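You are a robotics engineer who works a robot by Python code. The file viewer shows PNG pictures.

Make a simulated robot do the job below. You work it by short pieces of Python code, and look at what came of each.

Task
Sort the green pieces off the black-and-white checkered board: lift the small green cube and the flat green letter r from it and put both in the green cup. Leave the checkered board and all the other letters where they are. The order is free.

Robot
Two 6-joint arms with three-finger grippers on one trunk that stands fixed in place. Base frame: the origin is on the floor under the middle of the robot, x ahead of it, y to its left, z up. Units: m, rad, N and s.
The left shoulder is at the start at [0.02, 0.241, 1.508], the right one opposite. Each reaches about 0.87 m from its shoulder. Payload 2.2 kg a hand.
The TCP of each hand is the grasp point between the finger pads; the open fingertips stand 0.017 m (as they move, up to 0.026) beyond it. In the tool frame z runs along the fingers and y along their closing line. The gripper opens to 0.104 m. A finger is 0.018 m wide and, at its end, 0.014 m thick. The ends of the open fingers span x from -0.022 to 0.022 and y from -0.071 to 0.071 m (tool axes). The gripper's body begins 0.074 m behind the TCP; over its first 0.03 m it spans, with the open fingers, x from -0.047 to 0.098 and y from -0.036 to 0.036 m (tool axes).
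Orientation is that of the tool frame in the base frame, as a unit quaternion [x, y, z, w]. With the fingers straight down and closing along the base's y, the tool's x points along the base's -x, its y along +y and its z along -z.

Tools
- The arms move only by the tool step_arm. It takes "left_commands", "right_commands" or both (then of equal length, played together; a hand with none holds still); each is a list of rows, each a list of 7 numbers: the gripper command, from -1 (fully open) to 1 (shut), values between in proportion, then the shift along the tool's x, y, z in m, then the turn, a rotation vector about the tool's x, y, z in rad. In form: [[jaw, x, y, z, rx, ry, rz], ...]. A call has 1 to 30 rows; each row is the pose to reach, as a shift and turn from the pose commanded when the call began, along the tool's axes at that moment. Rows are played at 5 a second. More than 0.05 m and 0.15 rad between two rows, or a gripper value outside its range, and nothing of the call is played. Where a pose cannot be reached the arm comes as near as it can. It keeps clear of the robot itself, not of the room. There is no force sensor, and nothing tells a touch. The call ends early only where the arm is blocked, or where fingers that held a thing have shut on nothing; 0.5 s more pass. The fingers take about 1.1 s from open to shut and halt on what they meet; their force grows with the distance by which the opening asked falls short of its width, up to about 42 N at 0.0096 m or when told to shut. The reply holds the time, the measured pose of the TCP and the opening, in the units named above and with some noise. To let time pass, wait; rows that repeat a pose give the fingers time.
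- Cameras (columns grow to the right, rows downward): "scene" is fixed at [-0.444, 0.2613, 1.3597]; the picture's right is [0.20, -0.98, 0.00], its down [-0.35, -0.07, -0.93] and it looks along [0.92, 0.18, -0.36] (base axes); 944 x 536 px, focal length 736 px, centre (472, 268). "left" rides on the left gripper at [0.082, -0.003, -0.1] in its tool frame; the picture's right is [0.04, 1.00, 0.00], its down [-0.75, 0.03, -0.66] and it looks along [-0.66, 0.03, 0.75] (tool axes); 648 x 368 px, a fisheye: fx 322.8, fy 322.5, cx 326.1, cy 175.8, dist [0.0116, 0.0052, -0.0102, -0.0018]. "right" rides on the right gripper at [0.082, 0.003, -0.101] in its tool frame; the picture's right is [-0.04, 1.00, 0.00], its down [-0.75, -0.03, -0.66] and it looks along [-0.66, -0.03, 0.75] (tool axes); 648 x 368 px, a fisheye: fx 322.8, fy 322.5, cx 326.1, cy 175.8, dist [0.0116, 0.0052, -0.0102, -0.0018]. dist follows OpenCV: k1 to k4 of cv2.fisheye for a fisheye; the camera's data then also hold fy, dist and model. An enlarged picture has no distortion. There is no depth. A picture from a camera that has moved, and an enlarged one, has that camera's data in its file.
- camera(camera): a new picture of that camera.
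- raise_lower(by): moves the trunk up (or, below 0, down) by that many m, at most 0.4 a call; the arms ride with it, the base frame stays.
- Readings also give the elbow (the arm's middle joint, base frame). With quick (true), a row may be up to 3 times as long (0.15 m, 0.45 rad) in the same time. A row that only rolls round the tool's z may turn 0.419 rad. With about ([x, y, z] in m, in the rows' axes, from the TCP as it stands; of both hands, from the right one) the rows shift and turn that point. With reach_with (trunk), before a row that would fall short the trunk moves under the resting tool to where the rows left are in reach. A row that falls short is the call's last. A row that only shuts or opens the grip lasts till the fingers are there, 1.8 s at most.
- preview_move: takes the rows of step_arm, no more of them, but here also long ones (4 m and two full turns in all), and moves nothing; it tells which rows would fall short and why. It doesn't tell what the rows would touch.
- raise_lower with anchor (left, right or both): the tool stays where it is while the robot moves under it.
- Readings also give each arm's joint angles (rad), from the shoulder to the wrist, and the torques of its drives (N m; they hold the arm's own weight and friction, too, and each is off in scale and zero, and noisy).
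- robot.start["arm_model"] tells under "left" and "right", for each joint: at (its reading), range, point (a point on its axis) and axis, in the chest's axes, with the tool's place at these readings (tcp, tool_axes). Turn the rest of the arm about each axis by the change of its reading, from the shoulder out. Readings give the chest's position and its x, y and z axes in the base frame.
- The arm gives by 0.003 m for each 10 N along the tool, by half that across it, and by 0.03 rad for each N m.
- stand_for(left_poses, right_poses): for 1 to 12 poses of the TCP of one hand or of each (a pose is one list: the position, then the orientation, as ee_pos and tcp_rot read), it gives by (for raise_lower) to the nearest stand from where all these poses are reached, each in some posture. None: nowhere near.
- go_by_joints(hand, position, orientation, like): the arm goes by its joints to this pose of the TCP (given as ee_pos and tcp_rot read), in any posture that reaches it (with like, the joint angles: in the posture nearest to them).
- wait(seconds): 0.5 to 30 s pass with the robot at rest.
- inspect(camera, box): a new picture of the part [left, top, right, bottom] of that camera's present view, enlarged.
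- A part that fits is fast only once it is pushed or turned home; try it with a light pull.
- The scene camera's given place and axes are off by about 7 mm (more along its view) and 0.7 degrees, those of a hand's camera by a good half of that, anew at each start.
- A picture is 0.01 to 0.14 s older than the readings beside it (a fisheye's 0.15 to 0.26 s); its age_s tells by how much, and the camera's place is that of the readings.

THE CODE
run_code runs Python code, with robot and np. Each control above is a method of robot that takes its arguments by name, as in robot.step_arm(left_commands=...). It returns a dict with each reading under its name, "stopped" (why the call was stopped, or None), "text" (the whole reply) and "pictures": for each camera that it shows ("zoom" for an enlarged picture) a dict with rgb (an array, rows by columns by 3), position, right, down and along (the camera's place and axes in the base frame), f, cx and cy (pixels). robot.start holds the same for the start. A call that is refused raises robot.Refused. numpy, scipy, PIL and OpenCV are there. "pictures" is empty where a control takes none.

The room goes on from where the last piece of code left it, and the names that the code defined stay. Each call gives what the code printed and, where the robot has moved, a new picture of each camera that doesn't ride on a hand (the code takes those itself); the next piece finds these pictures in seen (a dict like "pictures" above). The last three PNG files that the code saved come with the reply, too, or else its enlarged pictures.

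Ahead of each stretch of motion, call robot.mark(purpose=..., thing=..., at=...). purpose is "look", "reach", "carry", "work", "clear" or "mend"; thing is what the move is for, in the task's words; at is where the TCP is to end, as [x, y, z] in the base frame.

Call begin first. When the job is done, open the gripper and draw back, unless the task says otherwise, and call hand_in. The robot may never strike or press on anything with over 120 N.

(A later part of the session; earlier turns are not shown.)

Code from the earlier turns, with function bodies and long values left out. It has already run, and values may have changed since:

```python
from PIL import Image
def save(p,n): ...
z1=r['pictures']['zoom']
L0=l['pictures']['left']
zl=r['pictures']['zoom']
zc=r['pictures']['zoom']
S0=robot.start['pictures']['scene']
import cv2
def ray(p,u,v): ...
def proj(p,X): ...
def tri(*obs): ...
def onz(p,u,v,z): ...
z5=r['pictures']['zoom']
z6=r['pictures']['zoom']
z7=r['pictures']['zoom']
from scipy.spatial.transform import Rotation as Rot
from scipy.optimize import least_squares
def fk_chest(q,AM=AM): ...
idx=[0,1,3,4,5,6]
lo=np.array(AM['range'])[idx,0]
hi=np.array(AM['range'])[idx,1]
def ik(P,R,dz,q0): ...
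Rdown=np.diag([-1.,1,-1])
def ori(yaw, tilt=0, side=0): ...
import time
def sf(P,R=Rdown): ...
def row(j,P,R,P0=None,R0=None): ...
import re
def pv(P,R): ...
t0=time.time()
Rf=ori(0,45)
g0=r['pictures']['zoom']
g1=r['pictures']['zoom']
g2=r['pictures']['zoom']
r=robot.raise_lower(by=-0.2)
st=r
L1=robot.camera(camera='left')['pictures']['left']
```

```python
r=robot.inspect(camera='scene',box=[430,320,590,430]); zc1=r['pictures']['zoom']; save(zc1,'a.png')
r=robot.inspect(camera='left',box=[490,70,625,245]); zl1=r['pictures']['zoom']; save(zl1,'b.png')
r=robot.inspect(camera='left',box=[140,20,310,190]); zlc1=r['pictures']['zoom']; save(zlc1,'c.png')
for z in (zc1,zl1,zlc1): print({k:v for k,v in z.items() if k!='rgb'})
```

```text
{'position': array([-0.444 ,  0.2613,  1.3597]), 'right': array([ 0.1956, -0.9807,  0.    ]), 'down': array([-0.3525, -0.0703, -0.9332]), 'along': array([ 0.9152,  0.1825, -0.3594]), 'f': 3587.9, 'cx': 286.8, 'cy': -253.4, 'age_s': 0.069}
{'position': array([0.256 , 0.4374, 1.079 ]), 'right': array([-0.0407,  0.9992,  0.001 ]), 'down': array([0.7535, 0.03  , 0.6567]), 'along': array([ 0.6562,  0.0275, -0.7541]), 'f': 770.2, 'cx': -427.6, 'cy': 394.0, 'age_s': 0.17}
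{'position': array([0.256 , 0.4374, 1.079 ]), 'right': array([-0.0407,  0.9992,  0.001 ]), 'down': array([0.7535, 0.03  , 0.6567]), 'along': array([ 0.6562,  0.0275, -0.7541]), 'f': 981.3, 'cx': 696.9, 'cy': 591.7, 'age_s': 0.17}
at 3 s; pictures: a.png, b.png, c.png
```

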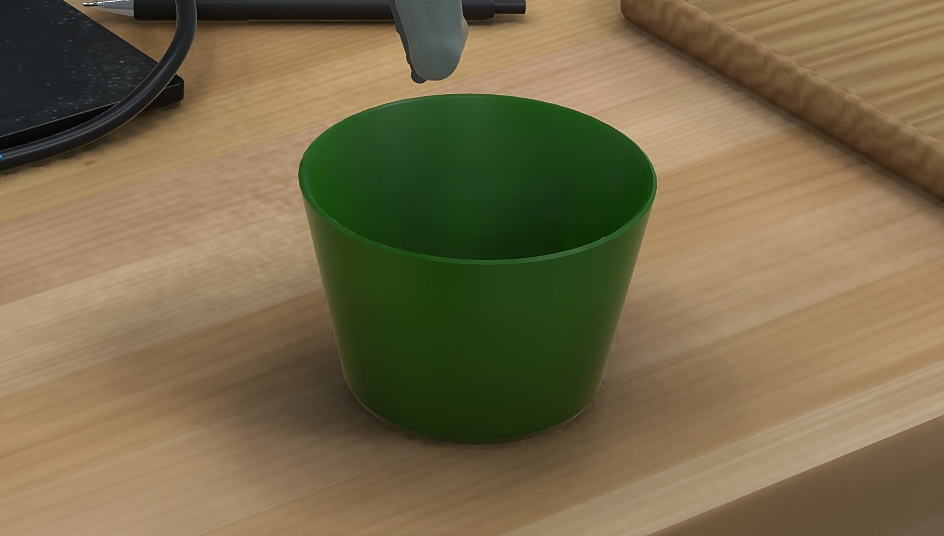

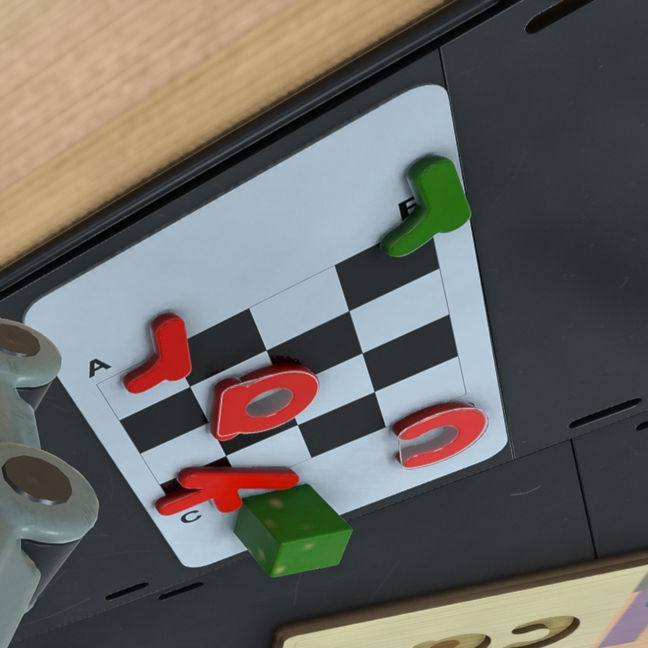

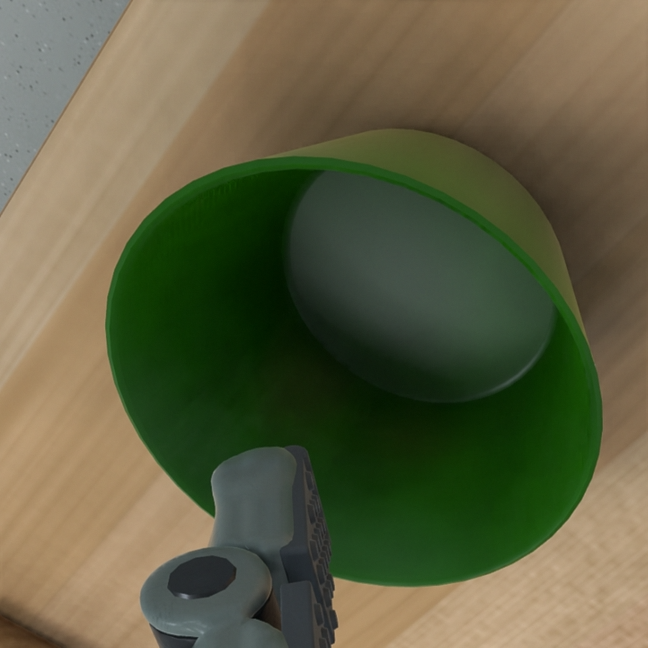

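```python
def subpix(p,uv,w=5):
    g=cv2.cvtColor(p['rgb'],cv2.COLOR_RGB2GRAY).astype(np.float32)
    c=np.array(uv,np.float32).reshape(-1,1,2)
    cv2.cornerSubPix(g,c,(w,w),(-1,-1),(3,50,0.001));return c.reshape(-1,2).astype(float)
G=[(3,0),(2,0),(3,1),(4,1),(3,2),(4,2),(4,3),(3,3),(3,4)]
views=[]
def addview(kind,p,G,uv,w=5):
    s=subpix(p,uv,w);print(np.abs(s-np.array(uv)).max(1));views.append((kind,p,np.array(G,float),s))
addview('s',z1,G,[(417,373),(496,351),(388,341),(311,362),(361,310),(284,331),(259,300),(336,281),(312,252)])
addview('h',zl,G,[(250,295),(203,328),(268,329),(316,297),(285,365),(332,333),(347,367),(301,398),(315,427)])
addview('h',zl1,G,[(334,266),(249,309),(349,311),(440,268),(363,354),(449,314),(458,356),(375,392),(386,428)])
def corr(p,x):
    q=dict(p);R=np.array([p['right'],p['down'],p['along']]).T
    q['position']=np.array(p['position'])+R@x[:3]
    R2=R@Rot.from_rotvec(x[3:6]).as_matrix();q['right'],q['down'],q['along']=R2.T;return q
def gridpts(b,G):
    c,s=np.cos(b[3]),np.sin(b[3]);e1=np.array([-s,c,0]);e2=np.array([c,s,0])
    return b[:3]+b[4]*(np.outer(G[:,0],e1)+np.outer(G[:,1],e2))
def ba():
    nh=sum(v[0]=='h' for v in views)
    def f(x):
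        b=x[:5];xs=x[5:11];xh=x[11:17];res=[];k=0
        for kind,p,Gv,uv in views:
            if kind=='s': q=corr(p,xs)
            else:
                e=x[17+6*k:23+6*k];k+=1;q=corr(corr(p,xh),e);res+=list(e[:3]/0.0004)+list(e[3:]/0.0015)
            for X,u in zip(gridpts(b,Gv),uv): res+=list((proj(q,X)-u)/0.7)
        res+=list(xs[:3]/[0.005,0.005,0.008])+list(xs[3:]/0.009)+list(xh[:3]/[0.003,0.003,0.004])+list(xh[3:]/0.005)+[(b[4]-0.025)/0.0002]
        return np.array(res)
    x0=np.r_[0.425,0.634,0.878,0.78,0.025,np.zeros(12+6*nh)]
    s=least_squares(f,x0,x_scale=0.001,loss='soft_l1',f_scale=2)
    cov=np.linalg.inv(s.jac.T@s.jac);sd=np.sqrt(np.diag(cov))
    print('cost',s.cost,'board',s.x[:5],sd[:5],'\nscene',s.x[5:11],'\nhand',s.x[11:17],sd[11:17]);return s.x
X=ba();XS=X[5:11];XH=X[11:17];zb=X[2]
cs=lambda p:corr(p,XS);ch=lambda p:corr(p,XH)
cube=[tri((cs(z1),*a),(ch(zl),*b),(ch(zl1),*c)) for a,b,c in [((452,141),(249,514),(280,543)),((374,147),(293,499),(353,531)),((373,116),(292,529),(338,563)),((448,110),(251,542),(272,577))]]
for c in cube:print(c)
rim=[(107,330),(140,225),(220,171),(300,157),(430,186),(520,252),(580,330),(603,420),(580,510),(500,570),(420,586),(150,450)]
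rims=[(299,176),(657,183),(470,94),(490,265),(350,233),(610,238)]
for z in (0.925,0.93,0.935,0.94,0.945):
    out=[]
    for p,pp in ((ch(zlc1),rim),(cs(zc1),rims)):
        Q=np.array([onz(p,*u,z)[:2] for u in pp]);s=least_squares(lambda c:np.linalg.norm(Q-c[:2],axis=1)-c[2],[0.33,0.37,0.04]);out.append(s.x)
    print(z,out)
```

```text
[0.8211 0.8224 1.3858 0.8737 0.6922 0.1151 0.6389 0.9571 0.    ]
[1.0485 1.6501 1.2625 0.5405 1.3924 0.6375 1.1592 2.3084 1.2466]
[1.0992 1.3657 0.2849 0.7025 1.095  0.4152 0.5667 0.7388 1.2723]
cost 9.074756705077593 board [0.4311 0.6389 0.8672 0.7875 0.0249] [0.004  0.0034 0.0039 0.0046 0.0001] 
scene [ 0.0023  0.0052  0.0046 -0.0039  0.001  -0.0004] 
hand [ 0.0008  0.0011 -0.0027 -0.0033  0.0023  0.0041] [0.0028 0.0029 0.004  0.0029 0.0035 0.0039]
(array([0.4922, 0.7314, 0.8909]), [0.0013, 0.001, 0.0006])
(array([0.4815, 0.7532, 0.8916]), [0.0007, 0.0001, 0.0008])
(array([0.5021, 0.7628, 0.8919]), [0.0006, 0.0005, 0.0004])
(array([0.5115, 0.7406, 0.8926]), [0.0004, 0.0007, 0.0004])
0.925 [array([0.3498, 0.3821, 0.0434]), array([0.3551, 0.3683, 0.0449])]
0.93 [array([0.3467, 0.3839, 0.042 ]), array([0.3458, 0.367 , 0.0443])]
0.935 [array([0.3437, 0.3857, 0.0406]), array([0.3365, 0.3658, 0.0438])]
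0.94 [array([0.3407, 0.3875, 0.0393]), array([0.3272, 0.3645, 0.0433])]
0.945 [array([0.3377, 0.3893, 0.0379]), array([0.3179, 0.3632, 0.0428])]
at 3 s; pictures: none, as the robot has not moved
```

```python
P_0=np.array(robot.start['left_ee_pos']);R_0=Rot.from_quat(robot.start['left_tcp_rot']).as_matrix()
discs=[((648,404),g1,(250,265)),((620,317),g1,(236,489)),((269,396),g2,(350,215)),((294,311),g2,(383,398))]
for a,p,b in discs:
    Xd,e=tri((g0,*a),(p,*b));print(R_0.T@(Xd-P_0),e)
    Xd,e=tri((cs(g0),*a),(ch(p),*b));print('   ',R_0.T@(Xd-P_0),e)
    o,d=ray(p,*b);o=R_0.T@(o-P_0);d=R_0.T@d;x=0.009 if p is g1 else 0.022;print('      ',o+d*(x-o[0])/d[0])
def ba():
    nh=sum(v[0]=='h' for v in views)
    def f(x):
        b=x[:5];xs=x[5:11];xh=x[11:17];cup=x[17:21];D=x[21:33].reshape(4,3);res=[];k=0;E=x[33:].reshape(-1,6)
        for kind,p,Gv,uv in views:
            if kind=='s': q=corr(p,xs)
            else:
                e=E[k];k+=1;q=corr(corr(p,xh),e);res+=list(e[:3]/0.0005)+list(e[3:]/0.002)
            for X,u in zip(gridpts(b,Gv),uv): res+=list((proj(q,X)-u)/0.7)
        for (a,p,bb),Xd in zip(discs,D):
            W=P_0+R_0@Xd
            res+=list((proj(corr(g0,xs),W)-a)/2)+list((proj(corr(corr(p,xh),E[0]),W)-bb)/2)
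        res+=list((D[:,0]-[0.009,0.009,0.022,0.022])/0.001)+[(D[0,1]+D[2,1])/0.001,(D[1,1]+D[3,1])/0.001,(D[0,2]-D[2,2])/0.0005,(D[1,2]-D[3,2])/0.0005]
        for p,pp in ((corr(corr(zlc1,xh),E[1]),rim),(corr(zc1,xs),rims)):
            Q=np.array([onz(p,*u,cup[2])[:2] for u in pp]);res+=list((np.linalg.norm(Q-cup[:2],axis=1)-cup[3])/0.0005)
        res+=list(xs[:3]/[0.005,0.005,0.008])+list(xs[3:]/0.009)+list(xh[:3]/[0.003,0.003,0.004])+list(xh[3:]/0.005)+[(b[4]-0.025)/0.0002]
        return np.array(res)
    x0=np.r_[0.425,0.634,0.878,0.78,0.025,np.zeros(12),0.34,0.38,0.93,0.043,[0.009,-0.065,-0.01,0.009,-0.058,-0.04,0.022,0.065,-0.01,0.022,0.058,-0.04],np.zeros(6*nh)]
    s=least_squares(f,x0,x_scale=0.001,loss='soft_l1',f_scale=2)
    cov=np.linalg.inv(s.jac.T@s.jac);sd=np.sqrt(np.diag(cov))
    print('cost',s.cost,len(s.fun),'board',s.x[:5],sd[:5],'\nscene',s.x[5:11],'\nhand',s.x[11:17],sd[11:17],'\ncup',s.x[17:21],sd[17:21],'\n',s.x[21:33].reshape(4,3),'\n',s.x[33:].reshape(-1,6));return s.x
X=ba();XS=X[5:11];XH=X[11:17];zb=X[2]
cube=[tri((cs(z1),*a),(ch(zl),*b),(ch(zl1),*c)) for a,b,c in [((452,141),(249,514),(280,543)),((374,147),(293,499),(353,531)),((373,116),(292,529),(338,563)),((448,110),(251,542),(272,577))]]
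for c in cube:print(c)
```

```text
[ 0.0114 -0.0572 -0.0193] [0.0036, 0.0036]
    [ 0.0039 -0.0608 -0.0104] [0.0012, 0.0012]
       [ 0.009  -0.057  -0.0132]
[ 0.0131 -0.0478 -0.0469] [0.0043, 0.0043]
    [ 0.0039 -0.0513 -0.0387] [0.0011, 0.0011]
       [ 0.009  -0.0482 -0.0396]
[ 0.0259  0.0609 -0.0204] [0.0048, 0.0048]
    [ 0.0193  0.0642 -0.0123] [0.0003, 0.0003]
       [ 0.022   0.06   -0.0137]
[ 0.0283  0.0504 -0.0486] [0.0051, 0.0051]
    [ 0.0202  0.0541 -0.041 ] [0.0003, 0.0003]
       [ 0.022   0.0512 -0.0403]
cost 88.09461909957773 121 board [0.4316 0.6432 0.8582 0.7879 0.0259] [0.002  0.0017 0.0046 0.004  0.0002] 
scene [ 0.0014  0.0132 -0.0219 -0.0012  0.0028  0.0017] 
hand [-0.0041 -0.0011 -0.0117 -0.0041  0.0011  0.0003] [0.0011 0.0027 0.0034 0.0034 0.0032 0.0038] 
cup [0.3512 0.3679 0.9171 0.0473] [0.0014 0.0011 0.0045 0.0004] 
 [[ 0.0088 -0.0652 -0.0115]
 [ 0.0092 -0.0555 -0.041 ]
 [ 0.0217  0.0654 -0.0115]
 [ 0.0216  0.0555 -0.041 ]] 
 [[ 0.0014 -0.0003  0.0007 -0.0031  0.0029  0.007 ]
 [-0.0022  0.0003 -0.0009  0.0021 -0.0025 -0.0066]]
(array([0.4915, 0.7358, 0.8859]), [0.0021, 0.0016, 0.0031])
(array([0.4803, 0.7581, 0.8867]), [0.0025, 0.0027, 0.0039])
(array([0.5013, 0.7678, 0.8872]), [0.0024, 0.003, 0.0032])
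(array([0.5112, 0.7451, 0.8878]), [0.0021, 0.002, 0.0033])
at 3 s; pictures: none, as the robot has not moved
```

```python
def ba(usecup=True,sq=0.003,verbose=False):
    nh=sum(v[0]=='h' for v in views)
    def f(x):
        b=x[:5];xs=x[5:11];xh=x[11:17];cup=x[17:21];D=x[21:33].reshape(4,3);res=[];k=0;E=x[33:].reshape(-1,6)
        for kind,p,Gv,uv in views:
            if kind=='s': q=corr(p,xs)
            else:
                e=E[k];k+=1;q=corr(corr(p,xh),e);res+=list(e[:3]/0.0005)+list(e[3:]/0.002)
            for X,u in zip(gridpts(b,Gv),uv): res+=list((proj(q,X)-u)/0.7)
        for (a,p,bb),Xd in zip(discs,D):
            W=P_0+R_0@Xd
            res+=list((proj(corr(g0,xs),W)-a)/2)+list((proj(corr(corr(p,xh),E[0]),W)-bb)/2)
        res+=list((D[:,0]-[0.009,0.009,0.022,0.022])/0.001)+[(D[0,1]+D[2,1])/0.001,(D[1,1]+D[3,1])/0.001,(D[0,2]-D[2,2])/0.0005,(D[1,2]-D[3,2])/0.0005]
        for p,pp in ((corr(corr(zlc1,xh),E[1]),rim),(corr(zc1,xs),rims)):
            Q=np.array([onz(p,*u,cup[2])[:2] for u in pp]);res+=list((np.linalg.norm(Q-cup[:2],axis=1)-cup[3])/(0.0005 if usecup else 0.05))
        res+=list(xs[:3]/[0.005,0.005,0.02])+list(xs[3:]/0.009)+list(xh[:3]/[0.003,0.003,0.012])+list(xh[3:]/0.005)+[(b[4]-0.025)/sq]
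        return np.array(res)
    x0=np.r_[0.425,0.634,0.878,0.78,0.025,np.zeros(12),0.34,0.38,0.93,0.043,[0.009,-0.065,-0.01,0.009,-0.058,-0.04,0.022,0.065,-0.01,0.022,0.058,-0.04],np.zeros(6*nh)]
    s=least_squares(f,x0,x_scale=0.001,loss='soft_l1',f_scale=2)
    cov=np.linalg.inv(s.jac.T@s.jac);sd=np.sqrt(np.diag(cov))
    if verbose: print(s.fun.round(1))
    print('cost',s.cost,len(s.fun),'board',s.x[:5],sd[:5],'\nscene',s.x[5:11],'\nhand',s.x[11:17],sd[11:17],'\ncup',s.x[17:21],sd[17:21],'\n',s.x[21:33].reshape(4,3),'\n',s.x[33:].reshape(-1,6));return s.x
ba(False)
X=ba(verbose=True);XS=X[5:11];XH=X[11:17];zb=X[2]
cube=[tri((cs(z1),*a),(ch(zl),*b),(ch(zl1),*c)) for a,b,c in [((452,141),(249,514),(280,543)),((374,147),(293,499),(353,531)),((373,116),(292,529),(338,563)),((448,110),(251,542),(272,577))]]
for c in cube:print(c)
```

```text
cost 9.053621108716463 121 board [0.4254 0.6349 0.8737 0.7878 0.0248] [0.0018 0.0018 0.0043 0.0039 0.0002] 
scene [ 0.0021  0.004   0.0032 -0.0015  0.0021 -0.0031] 
hand [-0.0021  0.0013 -0.0097 -0.002   0.0022  0.0034] [0.0007 0.0025 0.0033 0.003  0.0031 0.0034] 
cup [0.3478 0.3745 0.9307 0.0446] [0.0292 0.0171 0.0241 0.0132] 
 [[ 0.009  -0.0627 -0.0157]
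 [ 0.0093 -0.0533 -0.0441]
 [ 0.0219  0.0628 -0.0158]
 [ 0.0218  0.0533 -0.0442]] 
 [[-0.0001  0.0002  0.0001 -0.0007 -0.0003  0.0007]
 [-0.     -0.0001 -0.0001  0.0004  0.0007 -0.0002]]
[ 1.1  0.1  2.7 -0.3  0.7 -0.  -0.6  0.   0.8  0.2 -0.7  0.1 -0.6  0.3
  0.6  0.4 -2.9 -0.7  2.6  0.3  0.6 -2.3  2.1  4.   0.  -0.2 -0.6  0.7
  0.2  0.4  0.4  0.1  0.3  0.4  0.5 -0.1  0.5  0.2  0.3  0.3 -2.  -0.7
 -3.8 -0.1 -0.7  1.5 -1.9 -3.   1.1 -0.3  1.8 -1.1  0.7 -0.2 -1.1  1.5
  0.5 -0.6 -1.   0.9 -0.8  0.6  0.4 -0.9 -0.4 -0.6  0.7 -0.6  0.1 -0.1
  1.1 -1.1  0.2 -0.1  0.3  0.1  0.  -0.1 -0.1 -0.  -0.  -0.1  0.1  0.5
 -0.2 -0.3  0.3 -0.   0.1  0.2 -0.1  0.3  0.1  0.6  1.1 -0.2  0.7  1.2
  2.5  0.5 -0.3 -0.4 -6.2  1.  -1.6 -0.1 -6.4 -0.3  0.6  2.2 -1.8  0.2
  0.2  0.2 -1.4  0.9 -1.5 -0.8  0.2  0.3  0.5]
cost 72.84999286265081 121 board [0.434  0.6466 0.8609 0.7864 0.0264] [0.002  0.0017 0.005  0.0041 0.0002] 
scene [ 0.0028  0.0112 -0.0367  0.0019  0.0014  0.002 ] 
hand [-0.0042  0.0028 -0.0184 -0.0042  0.0008  0.0016] [0.001  0.003  0.0038 0.0035 0.0033 0.0038] 
cup [0.3514 0.3667 0.9208 0.0482] [0.0014 0.0011 0.0049 0.0004] 
 [[ 0.0091 -0.066  -0.0186]
 [ 0.0095 -0.0563 -0.0484]
 [ 0.0218  0.0663 -0.0186]
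 [ 0.0217  0.0563 -0.0485]] 
 [[ 0.0013  0.0001  0.0003 -0.0046  0.0042  0.0081]
 [-0.0019 -0.0001 -0.0003  0.003  -0.0038 -0.0061]]
(array([0.493 , 0.7393, 0.8904]), [0.0026, 0.0025, 0.0039])
(array([0.4818, 0.762 , 0.8911]), [0.0031, 0.0038, 0.0048])
(array([0.503 , 0.7717, 0.8917]), [0.0032, 0.0041, 0.0042])
(array([0.5128, 0.7487, 0.8924]), [0.0028, 0.003, 0.0042])
at 3 s; pictures: none, as the robot has not moved
```

```python
X=ba(False);XS=X[5:11];XH=X[11:17];zb=X[2];D=X[21:33].reshape(4,3)
def circ(p,pp,z):
    Q=np.array([onz(p,*u,z)[:2] for u in pp]);s=least_squares(lambda c:np.linalg.norm(Q-c[:2],axis=1)-c[2],list(Q.mean(0))+[0.04]);return s.x,np.abs(s.fun).max().round(4)
for z in (0.92,0.93,0.94):
    print(z,'new',circ(ch(zlc1),rim,z),circ(cs(zc1),rims,z))
    print(z,'old',circ(ch(z7),[(118,2),(140,90),(200,172),(310,214),(410,170),(460,80),(470,2)],z),circ(cs(zc),[(255,212),(638,212),(447,114),(447,310)],z))
print('bottom',circ(ch(zlc1),[(285,260),(320,172),(440,402),(555,320),(330,355)],0.872))
r=robot.inspect(camera='scene',box=[370,230,570,420]); g3=r['pictures']['zoom']
P_1=np.array(st['left_ee_pos']);R_1=Rot.from_quat(st['left_tcp_rot']).as_matrix()
im=g3['rgb'].copy()
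for d in D:
    u=proj(cs(g3),P_1+R_1@d);cv2.circle(im,tuple(int(round(v)) for v in u),2,(255,0,0),-1)
Image.fromarray(im).save('a.png')
r=robot.camera(camera='left');print(r['text']);L1b=r['pictures']['left'];im=L1b['rgb'].copy()
c=circ(ch(zlc1),rim,0.93)[0];c2=circ(cs(zc1),rims,0.93)[0]
for a in np.linspace(0,6.28,30):
    for cc,col in((c,(255,0,0)),(c2,(0,0,255))):
        u=proj(ch(L1b),[cc[0]+cc[2]*np.cos(a),cc[1]+cc[2]*np.sin(a),0.93]);cv2.circle(im,tuple(int(round(v)) for v in u),1,col,-1)
Image.fromarray(im).resize((1296,736)).save('b.png')
```

```text
cost 9.053621108716463 121 board [0.4254 0.6349 0.8737 0.7878 0.0248] [0.0018 0.0018 0.0043 0.0039 0.0002] 
scene [ 0.0021  0.004   0.0032 -0.0015  0.0021 -0.0031] 
hand [-0.0021  0.0013 -0.0097 -0.002   0.0022  0.0034] [0.0007 0.0025 0.0033 0.003  0.0031 0.0034] 
cup [0.3478 0.3745 0.9307 0.0446] [0.0292 0.0171 0.0241 0.0132] 
 [[ 0.009  -0.0627 -0.0157]
 [ 0.0093 -0.0533 -0.0441]
 [ 0.0219  0.0628 -0.0158]
 [ 0.0218  0.0533 -0.0442]] 
 [[-0.0001  0.0002  0.0001 -0.0007 -0.0003  0.0007]
 [-0.     -0.0001 -0.0001  0.0004  0.0007 -0.0002]]
0.92 new (array([0.3515, 0.3753, 0.0463]), np.float64(0.0008)) (array([0.3717, 0.3695, 0.0459]), np.float64(0.0008))
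0.92 old (array([0.2908, 0.4005, 0.046 ]), np.float64(0.0003)) (array([0.298 , 0.4015, 0.0461]), np.float64(0.0002))
0.93 new (array([0.3455, 0.3788, 0.0435]), np.float64(0.0007)) (array([0.353 , 0.367 , 0.0448]), np.float64(0.0008))
0.93 old (array([0.2897, 0.4014, 0.0447]), np.float64(0.0003)) (array([0.281 , 0.3983, 0.045 ]), np.float64(0.0002))
0.94 new (array([0.3395, 0.3824, 0.0407]), np.float64(0.0007)) (array([0.3343, 0.3644, 0.0438]), np.float64(0.0008))
0.94 old (array([0.2886, 0.4024, 0.0435]), np.float64(0.0003)) (array([0.2639, 0.395 , 0.0439]), np.float64(0.0002))
bottom (array([0.3481, 0.3773, 0.0305]), np.float64(0.0003))
taken
at 3 s; pictures: a.png, b.png
```

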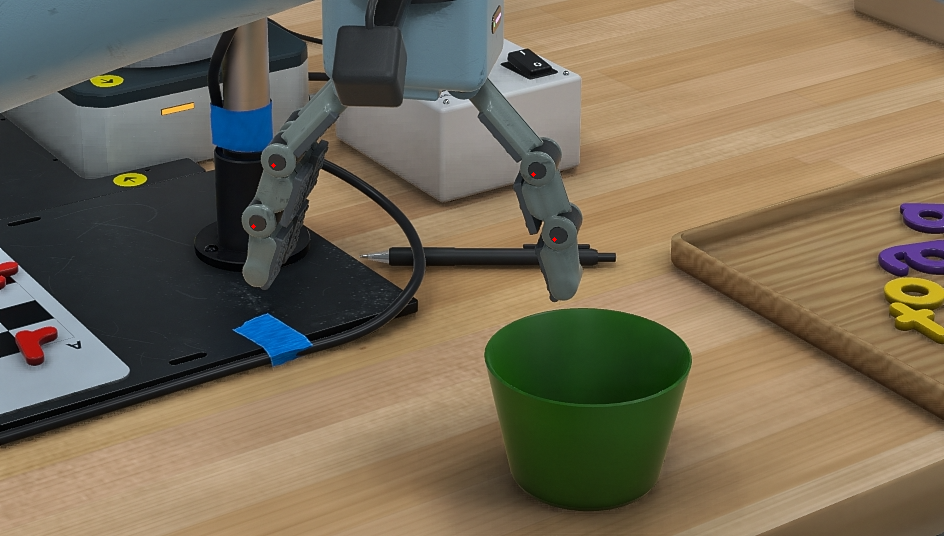

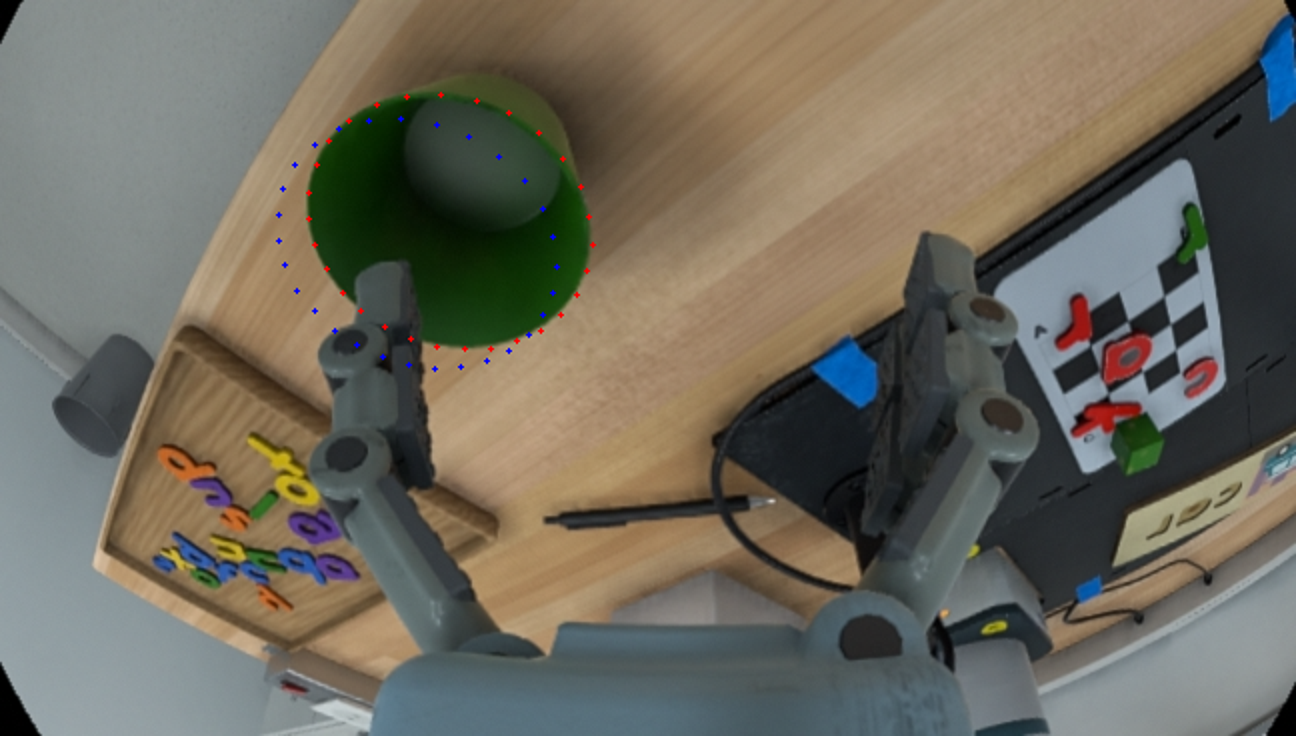

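```python
rim_old=[(118,2),(140,90),(200,172),(310,214),(410,170),(460,80),(470,2)];rims_old=[(255,212),(638,212),(447,114),(447,310)]
d3=[(558,235),(537,170),(257,222),(277,162)]
def ba(verbose=False):
    nh=sum(v[0]=='h' for v in views)
    def f(x):
        b=x[:5];xs=x[5:11];xh=x[11:17];cup=x[17:21];D=x[21:33].reshape(4,3);res=[];k=0;E=x[33:].reshape(-1,6)
        for kind,p,Gv,uv in views:
            if kind=='s': q=corr(p,xs)
            else:
                e=E[k];k+=1;q=corr(corr(p,xh),e);res+=list(e[:3]/0.0007)+list(e[3:]/0.002)
            for X,u in zip(gridpts(b,Gv),uv): res+=list((proj(q,X)-u)/0.7)
        for (a,p,bb),Xd,a3 in zip(discs,D,d3):
            W=P_0+R_0@Xd
            res+=list((proj(corr(g0,xs),W)-a)/2)+list((proj(corr(p,xh),W)-bb)/2)+list((proj(corr(g3,xs),P_1+R_1@Xd)-a3)/3)
        res+=list((D[:,0]-[0.009,0.009,0.022,0.022])/0.001)+[(D[0,1]+D[2,1])/0.001,(D[1,1]+D[3,1])/0.001,(D[0,2]-D[2,2])/0.0005,(D[1,2]-D[3,2])/0.0005]
        for p,pp in ((corr(corr(z7,xh),E[0]),rim_old),(corr(zc,xs),rims_old)):
            Q=np.array([onz(p,*u,cup[2])[:2] for u in pp]);res+=list((np.linalg.norm(Q-cup[:2],axis=1)-cup[3])/0.0007)
        res+=list(xs[:3]/[0.005,0.005,0.02])+list(xs[3:]/0.009)+list(xh[:3]/[0.003,0.003,0.008])+list(xh[3:]/0.005)+[(b[4]-0.025)/0.0005]
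        return np.array(res)
    x0=np.r_[0.425,0.634,0.878,0.78,0.025,np.zeros(12),0.29,0.40,0.925,0.045,[0.009,-0.065,-0.01,0.009,-0.058,-0.04,0.022,0.065,-0.01,0.022,0.058,-0.04],np.zeros(6*nh)]
    s=least_squares(f,x0,x_scale=0.001,loss='soft_l1',f_scale=2)
    cov=np.linalg.inv(s.jac.T@s.jac);sd=np.sqrt(np.diag(cov))
    if verbose: print(s.fun.round(1))
    print('cost',s.cost,len(s.fun),'board',s.x[:5],sd[:5],'\nscene',s.x[5:11],'\nhand',s.x[11:17],sd[11:17],'\ncup',s.x[17:21],sd[17:21],'\n',s.x[21:33].reshape(4,3),'\n',s.x[33:].reshape(-1,6));return s.x
X=ba();XS=X[5:11];XH=X[11:17];zb=X[2];D=X[21:33].reshape(4,3)
cube=[tri((cs(z1),*a),(ch(zl),*b),(ch(zl1),*c)) for a,b,c in [((452,141),(249,514),(280,543)),((374,147),(293,499),(353,531)),((373,116),(292,529),(338,563)),((448,110),(251,542),(272,577))]]
for c in cube:print(c)
cc=np.array([c[0] for c in cube]);print(cc.mean(0), np.degrees(np.arctan2(*((cc[2]-cc[1]+cc[3]-cc[0])[1::-1]))),np.degrees(np.arctan2(*((cc[1]-cc[0]+cc[2]-cc[3])[1::-1]))))
knob=tri((cs(z6),441,343),(ch(z5),523,105));ring=tri((cs(z6),466,226),(ch(z5),532,252));print('knob',knob,'ring',ring)
print('post',tri((cs(S0),389,275),(ch(L0),418,174)))
def topview(p,z,c,half,n=800):
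    xs=c[0]+half-np.arange(n)*2*half/n; ys=c[1]+half-np.arange(n)*2*half/n
    XX,YY=np.meshgrid(xs,ys,indexing='ij');W=np.stack([XX,YY,np.full_like(XX,z)],-1)-p['position']
    a=W@p['along'];u=p['cx']+p['f']*(W@p['right'])/a;v=p['cy']+p['f']*(W@p['down'])/a
    im=cv2.remap(p['rgb'],u.astype(np.float32),v.astype(np.float32),cv2.INTER_CUBIC)
    to=lambda Q:(int(round((c[1]+half-Q[1])*n/2/half)),int(round((c[0]+half-Q[0])*n/2/half)))
    return im,to
def feet(P,R,w,tip=0.025):
    out=[]
    for x0,x1,s in ((-0.009,0.009,-1),(0.004,0.022,1),(-0.022,-0.004,1)):
        out.append([P+R@np.array([x,s*y,tip]) for x,y in ((x0,w/2),(x1,w/2),(x1,w/2+0.014),(x0,w/2+0.014))])
    return np.array(out)
Rc=ori(25,20);tipc=np.r_[cc.mean(0)[:2],zb+0.0135];Pc=tipc-0.025*Rc[:,2]
im,to=topview(ch(zl),zb+0.005,[0.43,0.71],0.11)
for fq in feet(Pc,Rc,0.05): cv2.polylines(im,[np.array([to(q) for q in fq])],True,(255,255,0),1)
cv2.polylines(im,[np.array([to(q) for q in cc])],True,(0,255,255),1)
Image.fromarray(im).save('a.png');print(Pc)
```

```text
cost 12.218139641327909 122 board [0.4266 0.6374 0.8702 0.7872 0.025 ] [0.0018 0.0013 0.004  0.0039 0.0001] 
scene [ 0.0018  0.0046 -0.0016 -0.0035  0.0019  0.    ] 
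hand [-0.0022  0.0009 -0.0093 -0.0009  0.0025  0.0037] [0.0006 0.0024 0.003  0.003  0.0031 0.0033] 
cup [0.2911 0.4013 0.9204 0.0459] [0.0013 0.0008 0.0039 0.0003] 
 [[ 0.0089 -0.063  -0.0144]
 [ 0.0091 -0.0536 -0.0429]
 [ 0.022   0.0631 -0.0146]
 [ 0.0219  0.0536 -0.0432]] 
 [[ 0.0003  0.0005 -0.     -0.0011  0.0007  0.0012]
 [ 0.0002 -0.0005 -0.0002  0.0009  0.0004 -0.0006]]
(array([0.488 , 0.7297, 0.8938]), [0.0009, 0.0005, 0.0005])
(array([0.4772, 0.7516, 0.8946]), [0.0008, 0.0006, 0.0012])
(array([0.4979, 0.7612, 0.8949]), [0.001, 0.001, 0.0009])
(array([0.5074, 0.739 , 0.8955]), [0.0003, 0.0006, 0.0009])
[0.4926 0.7454 0.8947] 25.161241482811793 114.64402140004161
knob (array([0.3327, 0.6208, 1.2225]), [0.0, 0.0]) ring (array([0.3744, 0.6263, 1.2585]), [0.0001, 0.0001])
post (array([0.5387, 0.5798, 0.944 ]), [0.0008, 0.0008])
[0.4849 0.7418 0.9072]
at 3 s; pictures: a.png
```

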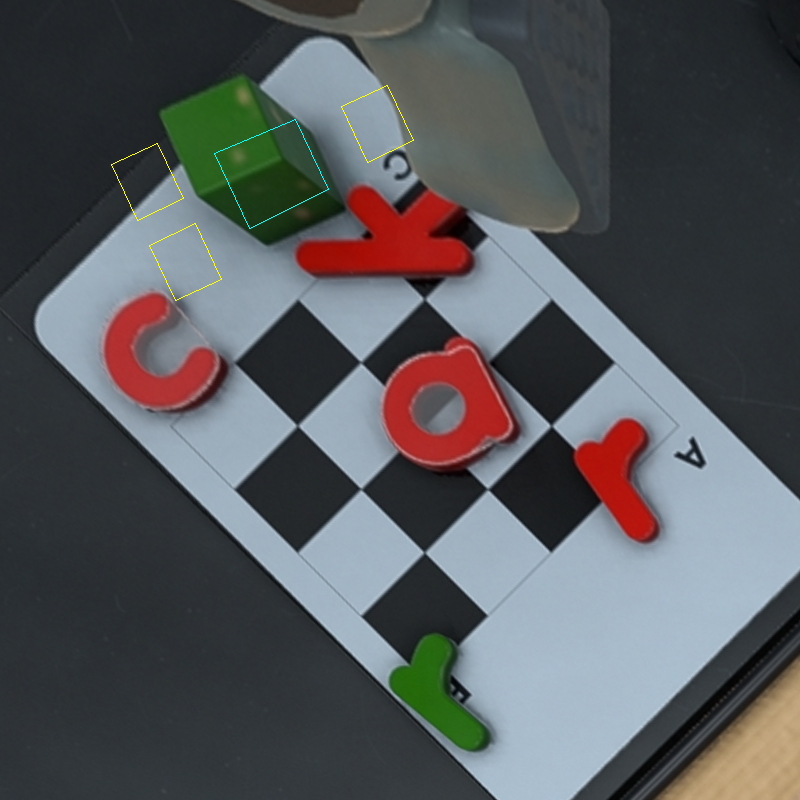

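```python
from scipy.interpolate import PchipInterpolator, CubicSpline
def setchest(s):
    global CP,CR,qcur
    CP=np.array(s['chest position']);CR=np.array(s['chest axes']).T;qcur=np.array(s['left_joint angles'])
setchest(st)
def ik2(P,R,q0):
    def full(x):
        q=np.zeros(7);q[idx]=x;return q
    def f(x):
        p,Rm,_=fk_chest(full(x));return np.r_[(CR@p+CP-P),0.2*Rot.from_matrix(CR@Rm@R.T).as_rotvec()]
    s=least_squares(f,np.clip(np.array(q0)[idx],lo+1e-4,hi-1e-4),bounds=(lo,hi))
    q=full(s.x);return q,np.linalg.norm(s.fun),fk_chest(q)[2]@CR.T+CP
ang=np.linspace(0,6.28,24)
obst=np.vstack([np.c_[0.3744+rr_*np.cos(ang),0.6263+rr_*np.sin(ang),np.full(24,1.238)] for rr_ in (0.02,0.048)]+[np.c_[0.3327+0.007*np.cos(ang),0.6208+0.007*np.sin(ang),np.full(24,1.22)],np.c_[0.33+0.02*np.cos(ang),0.675+0.02*np.sin(ang),np.full(24,1.236)],np.c_[np.full(30,0.527),np.full(30,0.583),np.linspace(0.87,1.35,30)]])
def segd(a,b,Q):
    t=np.clip((Q-a)@(b-a)/((b-a)@(b-a)),0,1);return np.linalg.norm(Q-a-np.outer(t,b-a),axis=1).min()
jaw=lambda w:float(np.clip(1-2*w/0.104,-1,1))
# a waypoint: x,y,z,yaw,tilt,side,opening
def path(W,v=0.18,n=None):
    W=np.array(W,float)
    d=np.maximum(np.linalg.norm(np.diff(W[:,:3],axis=0),axis=1),np.radians(np.linalg.norm(np.diff(W[:,3:6],axis=0),axis=1))*0.35)
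    s=np.r_[0,np.cumsum(d)];f=PchipInterpolator(s,W)
    n=n or max(3,int(np.ceil(s[-1]/v*5*1.25)))
    t=np.linspace(0,1,401);vel=np.minimum(1,np.minimum(t/0.2,(1-t)/0.3));c=np.cumsum(vel);c/=c[-1]
    return f(np.interp(np.arange(1,n+1)/n,t,c)*s[-1])
def check(T):
    q=qcur
    for w in T:
        q,e,p=ik2(w[:3],ori(*w[3:6]),q)
        print(w[:3].round(3),'e',round(e,4),q[idx].round(2),'wrist',p[5].round(3),'clear',round(min(segd(p[3],p[5],obst),segd(p[5],w[:3],obst)),3))
cmdP=P_1.copy();cmdR=Rdown.copy();curW=np.r_[P_1,0,0,0,0.104]
def rows(T): return [row(jaw(w[6]),w[:3],ori(*w[3:6]),cmdP,cmdR) for w in T]
def play(T):
    global cmdP,cmdR,curW,st
    st=robot.step_arm(left_commands=rows(T));w=T[-1];cmdP=w[:3].copy();cmdR=ori(*w[3:6]);curW=w.copy();setchest(st)
    print(st['text']);print('err',np.array(st['left_ee_pos'])-cmdP,Rot.from_matrix(Rot.from_quat(st['left_tcp_rot']).as_matrix()@cmdR.T).as_rotvec(),'stopped',st['stopped'])
    return st
T=path([curW,[0.36,0.56,0.943,10,8,0,0.075],[0.395,0.67,0.933,19,16,0,0.052],[0.452,0.727,0.932,25,20,0,0.046]])
check(T);print(robot.preview_move(left_commands=rows(T))['text'])
check([np.r_[Pc,25,20,0,0.046]])
```

```text
[0.339 0.449 0.976] e 0.0 [-0.12  1.22  2.06  1.19 -1.6   0.47] wrist [0.337 0.449 1.188] clear 0.14
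[0.342 0.47  0.968] e 0.0 [-0.21  1.33  2.01  1.25 -1.44  0.47] wrist [0.335 0.47  1.18 ] clear 0.126
[0.347 0.503 0.956] e 0.0003 [-0.41  1.57  1.93  1.38 -1.11  0.5 ] wrist [0.333 0.501 1.168] clear 0.105
[0.355 0.536 0.947] e 0.0031 [-0.43  1.57  1.83  1.39 -1.04  0.45] wrist [0.336 0.532 1.157] clear 0.092
[0.362 0.57  0.942] e 0.0039 [-0.45  1.57  1.73  1.43 -0.98  0.4 ] wrist [0.336 0.564 1.15 ] clear 0.076
[0.371 0.606 0.937] e 0.0022 [-0.47  1.57  1.63  1.47 -0.91  0.34] wrist [0.334 0.596 1.145] clear 0.067
[0.382 0.641 0.934] e 0.0 [-0.31  1.42  1.52  1.37 -1.    0.26] wrist [0.333 0.626 1.14 ] clear 0.072
[0.396 0.672 0.933] e 0.0 [-0.13  1.28  1.39  1.26 -1.09  0.18] wrist [0.34  0.652 1.137] clear 0.08
[0.416 0.698 0.932] e 0.0 [ 0.06  1.16  1.25  1.14 -1.18  0.09] wrist [0.355 0.673 1.134] clear 0.087
[0.435 0.715 0.932] e 0.0 [ 0.22  1.07  1.13  1.03 -1.22  0.02] wrist [0.372 0.687 1.133] clear 0.09
[0.448 0.724 0.932] e 0.0 [ 0.32  1.03  1.04  0.96 -1.23 -0.02] wrist [0.383 0.694 1.132] clear 0.09
[0.452 0.727 0.932] e 0.0 [ 0.35  1.01  1.01  0.94 -1.23 -0.03] wrist [0.386 0.696 1.131] clear 0.09
left hand would fall short: row 4, 5, 6, 7 (row 4: the arm can't take that pose from this posture; short by 0.025 m and 0.052 rad; another posture of the arm reaches the last pose; with reach_with the robot looks for a place from which the rows are in reach)
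[0.485 0.742 0.907] e 0.0 [ 0.66  0.87  0.65  0.75 -1.17 -0.24] wrist [0.419 0.711 1.107] clear 0.096
at 3 s; pictures: scene
```

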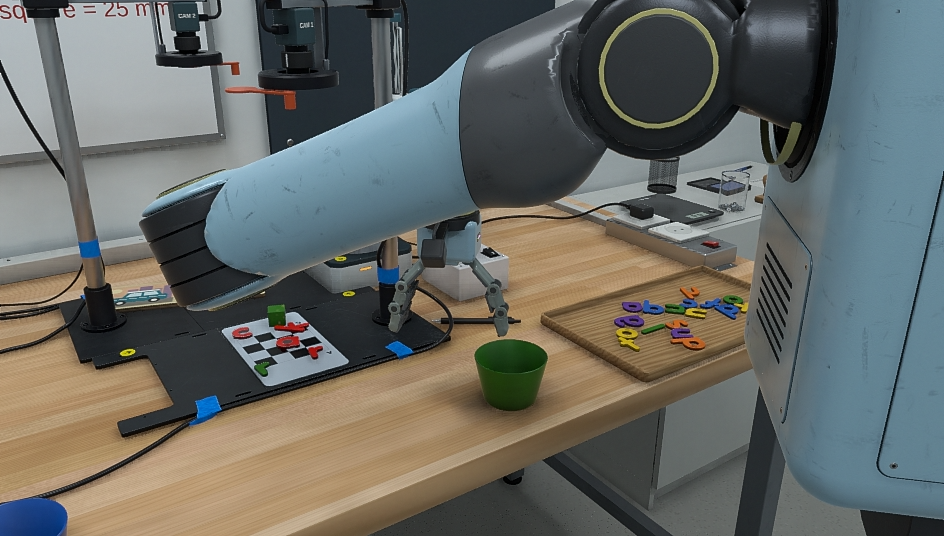

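```python
T=path([curW,[0.385,0.545,0.943,9,5,0,0.075],[0.425,0.65,0.931,19,14,0,0.052],[0.455,0.728,0.931,25,20,0,0.046]])
check(T);print(robot.preview_move(left_commands=rows(T))['text'])
check([[0.352,0.70,0.896,46,0,0,0.04],[0.352,0.70,0.92,46,0,0,0.04]])
```

```text
[0.341 0.449 0.976] e 0.0 [-0.09  1.18  2.05  1.17 -1.65  0.45] wrist [0.341 0.449 1.188] clear 0.14
[0.352 0.471 0.966] e 0.0 [-0.09  1.18  1.97  1.16 -1.6   0.41] wrist [0.348 0.471 1.178] clear 0.124
[0.367 0.504 0.953] e 0.0 [-0.07  1.17  1.85  1.14 -1.55  0.35] wrist [0.358 0.503 1.165] clear 0.105
[0.382 0.538 0.944] e 0.0 [-0.04  1.15  1.73  1.12 -1.5   0.29] wrist [0.365 0.536 1.156] clear 0.093
[0.396 0.573 0.938] e 0.0 [-0.    1.14  1.61  1.11 -1.45  0.24] wrist [0.371 0.568 1.149] clear 0.084
[0.41  0.609 0.933] e 0.0 [ 0.04  1.12  1.5   1.09 -1.38  0.2 ] wrist [0.373 0.599 1.142] clear 0.079
[0.423 0.645 0.931] e 0.0 [ 0.1   1.1   1.37  1.06 -1.33  0.15] wrist [0.376 0.629 1.137] clear 0.08
[0.436 0.68  0.931] e 0.0 [ 0.2   1.06  1.23  1.01 -1.29  0.08] wrist [0.381 0.658 1.135] clear 0.083
[0.447 0.707 0.931] e 0.0 [ 0.29  1.03  1.1   0.97 -1.26  0.02] wrist [0.385 0.68  1.132] clear 0.087
[0.453 0.723 0.931] e 0.0 [ 0.35  1.01  1.02  0.93 -1.24 -0.03] wrist [0.388 0.693 1.131] clear 0.09
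[0.455 0.728 0.931] e 0.0 [ 0.38  1.    0.99  0.92 -1.24 -0.05] wrist [0.389 0.697 1.13 ] clear 0.09
every row is in reach
Traceback (most recent call last):
  File "code18", line 4, in <module>
    check([[0.352,0.70,0.896,46,0,0,0.04],[0.352,0.70,0.92,46,0,0,0.04]])
    ~~~~~^^^^^^^^^^^^^^^^^^^^^^^^^^^^^^^^^^^^^^^^^^^^^^^^^^^^^^^^^^^^^^^^
  File "code17", line 31, in check
    print(w[:3].round(3),'e',round(e,4),q[idx].round(2),'wrist',p[5].round(3),'clear',round(min(segd(p[3],p[5],obst),segd(p[5],w[:3],obst)),3))
          ^^^^^^^^^^^
AttributeError: 'list' object has no attribute 'round'. Did you mean: 'count'?
at 3 s; pictures: scene
```

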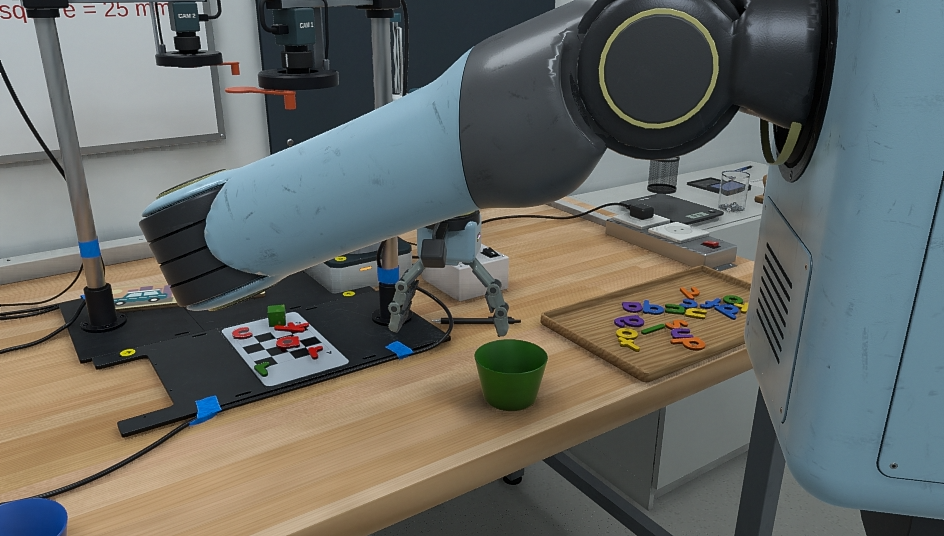

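```python
robot.mark(purpose='reach',thing='small green cube',at=[float(v) for v in Pc])
play(T)
L2=robot.camera(camera='left')['pictures']['left'];Image.fromarray(L2['rgb']).resize((1296,736),Image.LANCZOS).save('a.png')
zl2=robot.inspect(camera='left',box=[190,0,450,260])['pictures']['zoom'];save(zl2,'b.png')
```

```text
time_s: 6.2
left_ee_pos: [0.4565, 0.7275, 0.9297]
left_tcp_rot: [-0.214, 0.961, 0.038, 0.169]
left_finger_gap: 0.0451
left_joint angles: [0.387, 0.993, 0.0, 0.984, 0.913, -1.237, -0.045]
left_joint torques: [12.07, 16.36, 1.07, 4.3, -0.09, 0.71, -0.09]
left_elbow: [0.1212, 0.5284, 1.1416]
right_ee_pos: [0.5152, -0.2407, 0.9169]
right_tcp_rot: [0.0, 1.0, 0.0, 0.0]
right_finger_gap: 0.1042
right_joint angles: [0.518, 0.0, 0.0, 1.513, -0.002, -2.012, 0.0]
right_joint torques: [17.42, 0.55, 0.0, 6.97, -0.08, 0.04, -0.04]
right_elbow: [0.2158, -0.2443, 1.0197]
left joints allow a turn about the tool's z of: [2.967, -2.967]
trunk travel left (down, up): [-0.5, 0.242]
chest position: [0.0063, 0.0001, 1.3079]
chest axes: [[0.9998, 0.0, -0.0201], [0.0, 1.0, -0.0002], [0.0201, 0.0002, 0.9998]]
err [ 0.0015 -0.0005 -0.0013] [0.0003 0.001  0.002 ] stopped None
at 6 s; pictures: scene, a.png, b.png
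```

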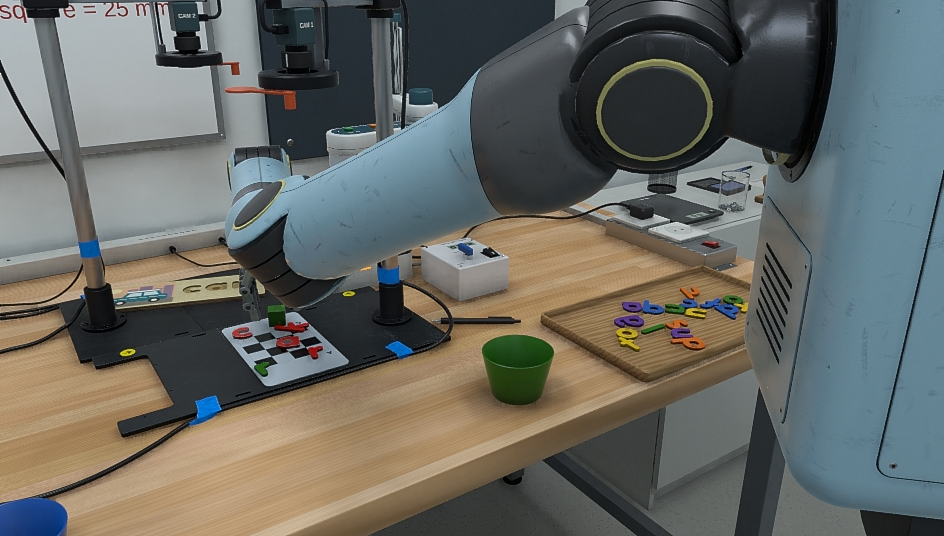

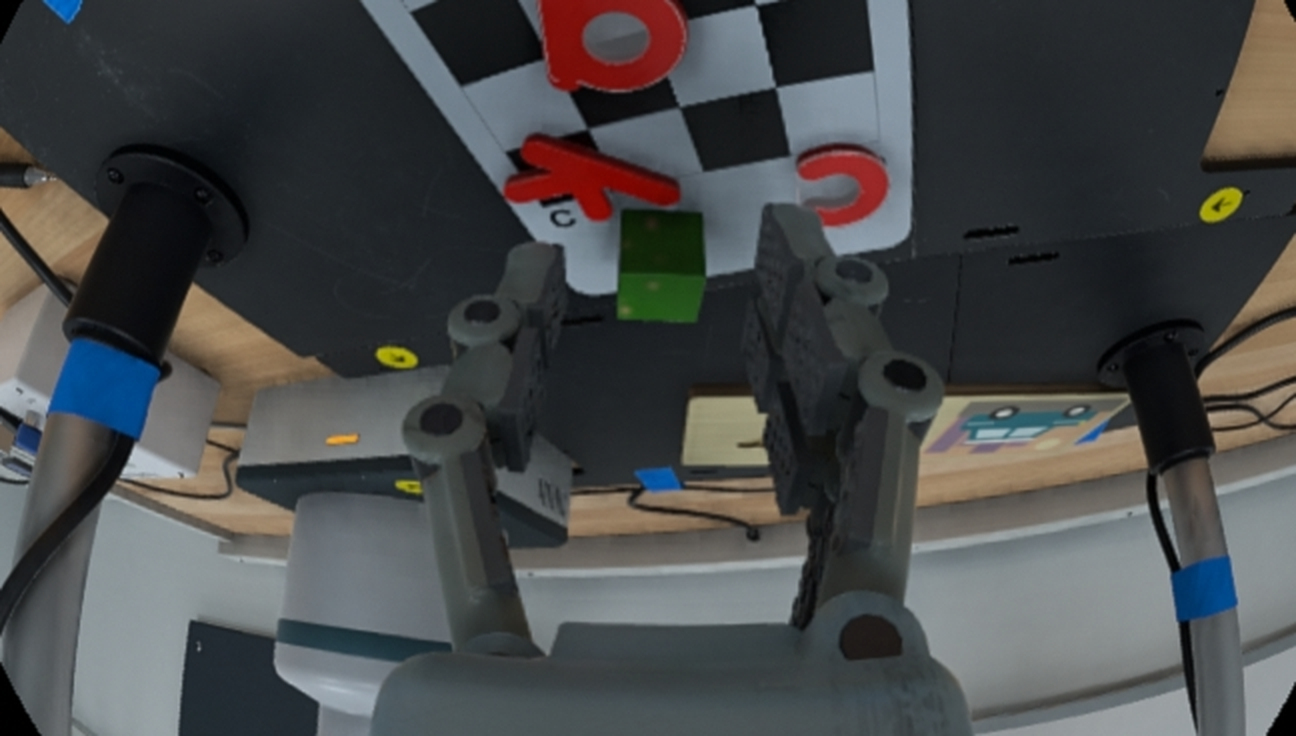

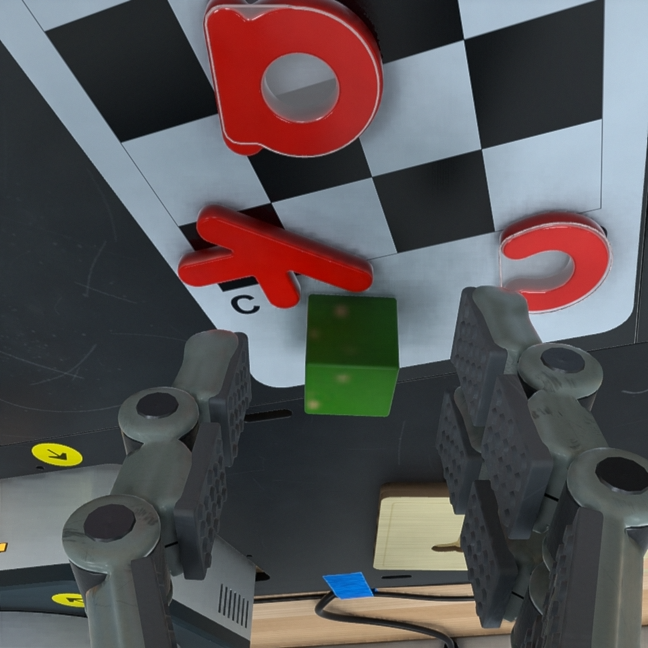

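```python
addview('h',zl2,[(3,2),(3,3),(3,4),(2,3),(2,4),(1,3),(4,3),(0,2),(0,1)],[(464,41),(482,149),(494,232),(372,177),(397,253),(271,202),(601,120),(122,142),(46,32)])
X=ba();XS=X[5:11];XH=X[11:17];zb=X[2];D=X[21:33].reshape(4,3);E=X[33:].reshape(-1,6)
q2=corr(ch(zl2),E[2])
cube=[tri((cs(z1),*a),(corr(ch(zl),E[0]),*b),(corr(ch(zl1),E[1]),*c),(q2,*d)) for a,b,c,d in [((452,141),(249,514),(280,543),(305,363)),((374,147),(293,499),(353,531),(400,367)),((373,116),(292,529),(338,563),(390,417)),((448,110),(251,542),(272,577),(304,414))]]
for c in cube:print(c)
cc=np.array([c[0] for c in cube]);print(cc.mean(0))
print('bottom',onz(q2,307,294,zb),onz(q2,397,297,zb))
Pm=np.array(st['left_ee_pos']);Rm=Rot.from_quat(st['left_tcp_rot']).as_matrix()
def ontoolx(p,u,v,x):
    o,d=ray(p,u,v);o=Rm.T@(o-Pm);d=Rm.T@d;return o+d*(x-o[0])/d[0]
print('tips',ontoolx(ch(zl2),243,333,0.009),ontoolx(ch(zl2),215,330,0.007),ontoolx(ch(zl2),466,287,0.022),ontoolx(ch(zl2),154,404,0.009),ontoolx(ch(zl2),561,359,0.022))
zc2=robot.inspect(camera='scene',box=[430,310,590,420])['pictures']['zoom'];save(zc2,'a.png')
zs2=robot.inspect(camera='scene',box=[205,270,365,390])['pictures']['zoom'];save(zs2,'b.png')
o,d=ray(cs(S0),257,146);print('wrist top',o+d*(0.389-o[0])/d[0])
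```

```text
[1.7254 0.815  0.9233 0.4589 0.2663 0.4001 1.8177 1.8094 2.4988]
cost 13.140276553237086 146 board [0.4265 0.6374 0.872  0.7873 0.025 ] [0.0012 0.0008 0.0031 0.003  0.0001] 
scene [ 0.0021  0.0038 -0.0021 -0.0027  0.0015  0.0002] 
hand [-0.0023  0.0018 -0.0106 -0.0018  0.0029  0.0033] [0.0005 0.0019 0.0022 0.0025 0.0024 0.0025] 
cup [0.2912 0.4014 0.922  0.0459] [0.0012 0.0007 0.0031 0.0003] 
 [[ 0.009  -0.063  -0.016 ]
 [ 0.0092 -0.0536 -0.0445]
 [ 0.0221  0.0632 -0.0162]
 [ 0.022   0.0537 -0.0447]] 
 [[ 0.0003  0.0005 -0.0001 -0.001   0.0008  0.0014]
 [ 0.0003 -0.0004 -0.0003  0.001   0.0003 -0.0001]
 [-0.0001 -0.0003  0.0001 -0.      0.     -0.0007]]
(array([0.4885, 0.7308, 0.8952]), [0.0013, 0.0016, 0.0011, 0.0006])
(array([0.478 , 0.7532, 0.8956]), [0.0007, 0.0006, 0.0008, 0.0008])
(array([0.4989, 0.7629, 0.8962]), [0.0003, 0.0004, 0.0003, 0.0004])
(array([0.5079, 0.7399, 0.8972]), [0.0005, 0.0009, 0.0003, 0.0005])
[0.4933 0.7467 0.8961]
bottom [0.487  0.7296 0.872 ] [0.4762 0.7526 0.872 ]
tips [ 0.009 -0.023  0.016] [ 0.007  -0.0296  0.02  ] [0.022  0.0223 0.015 ] [ 0.009  -0.0367 -0.0093] [ 0.022   0.0353 -0.0099]
wrist top [0.389  0.6954 1.1677]
at 6 s; pictures: a.png, b.png
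```

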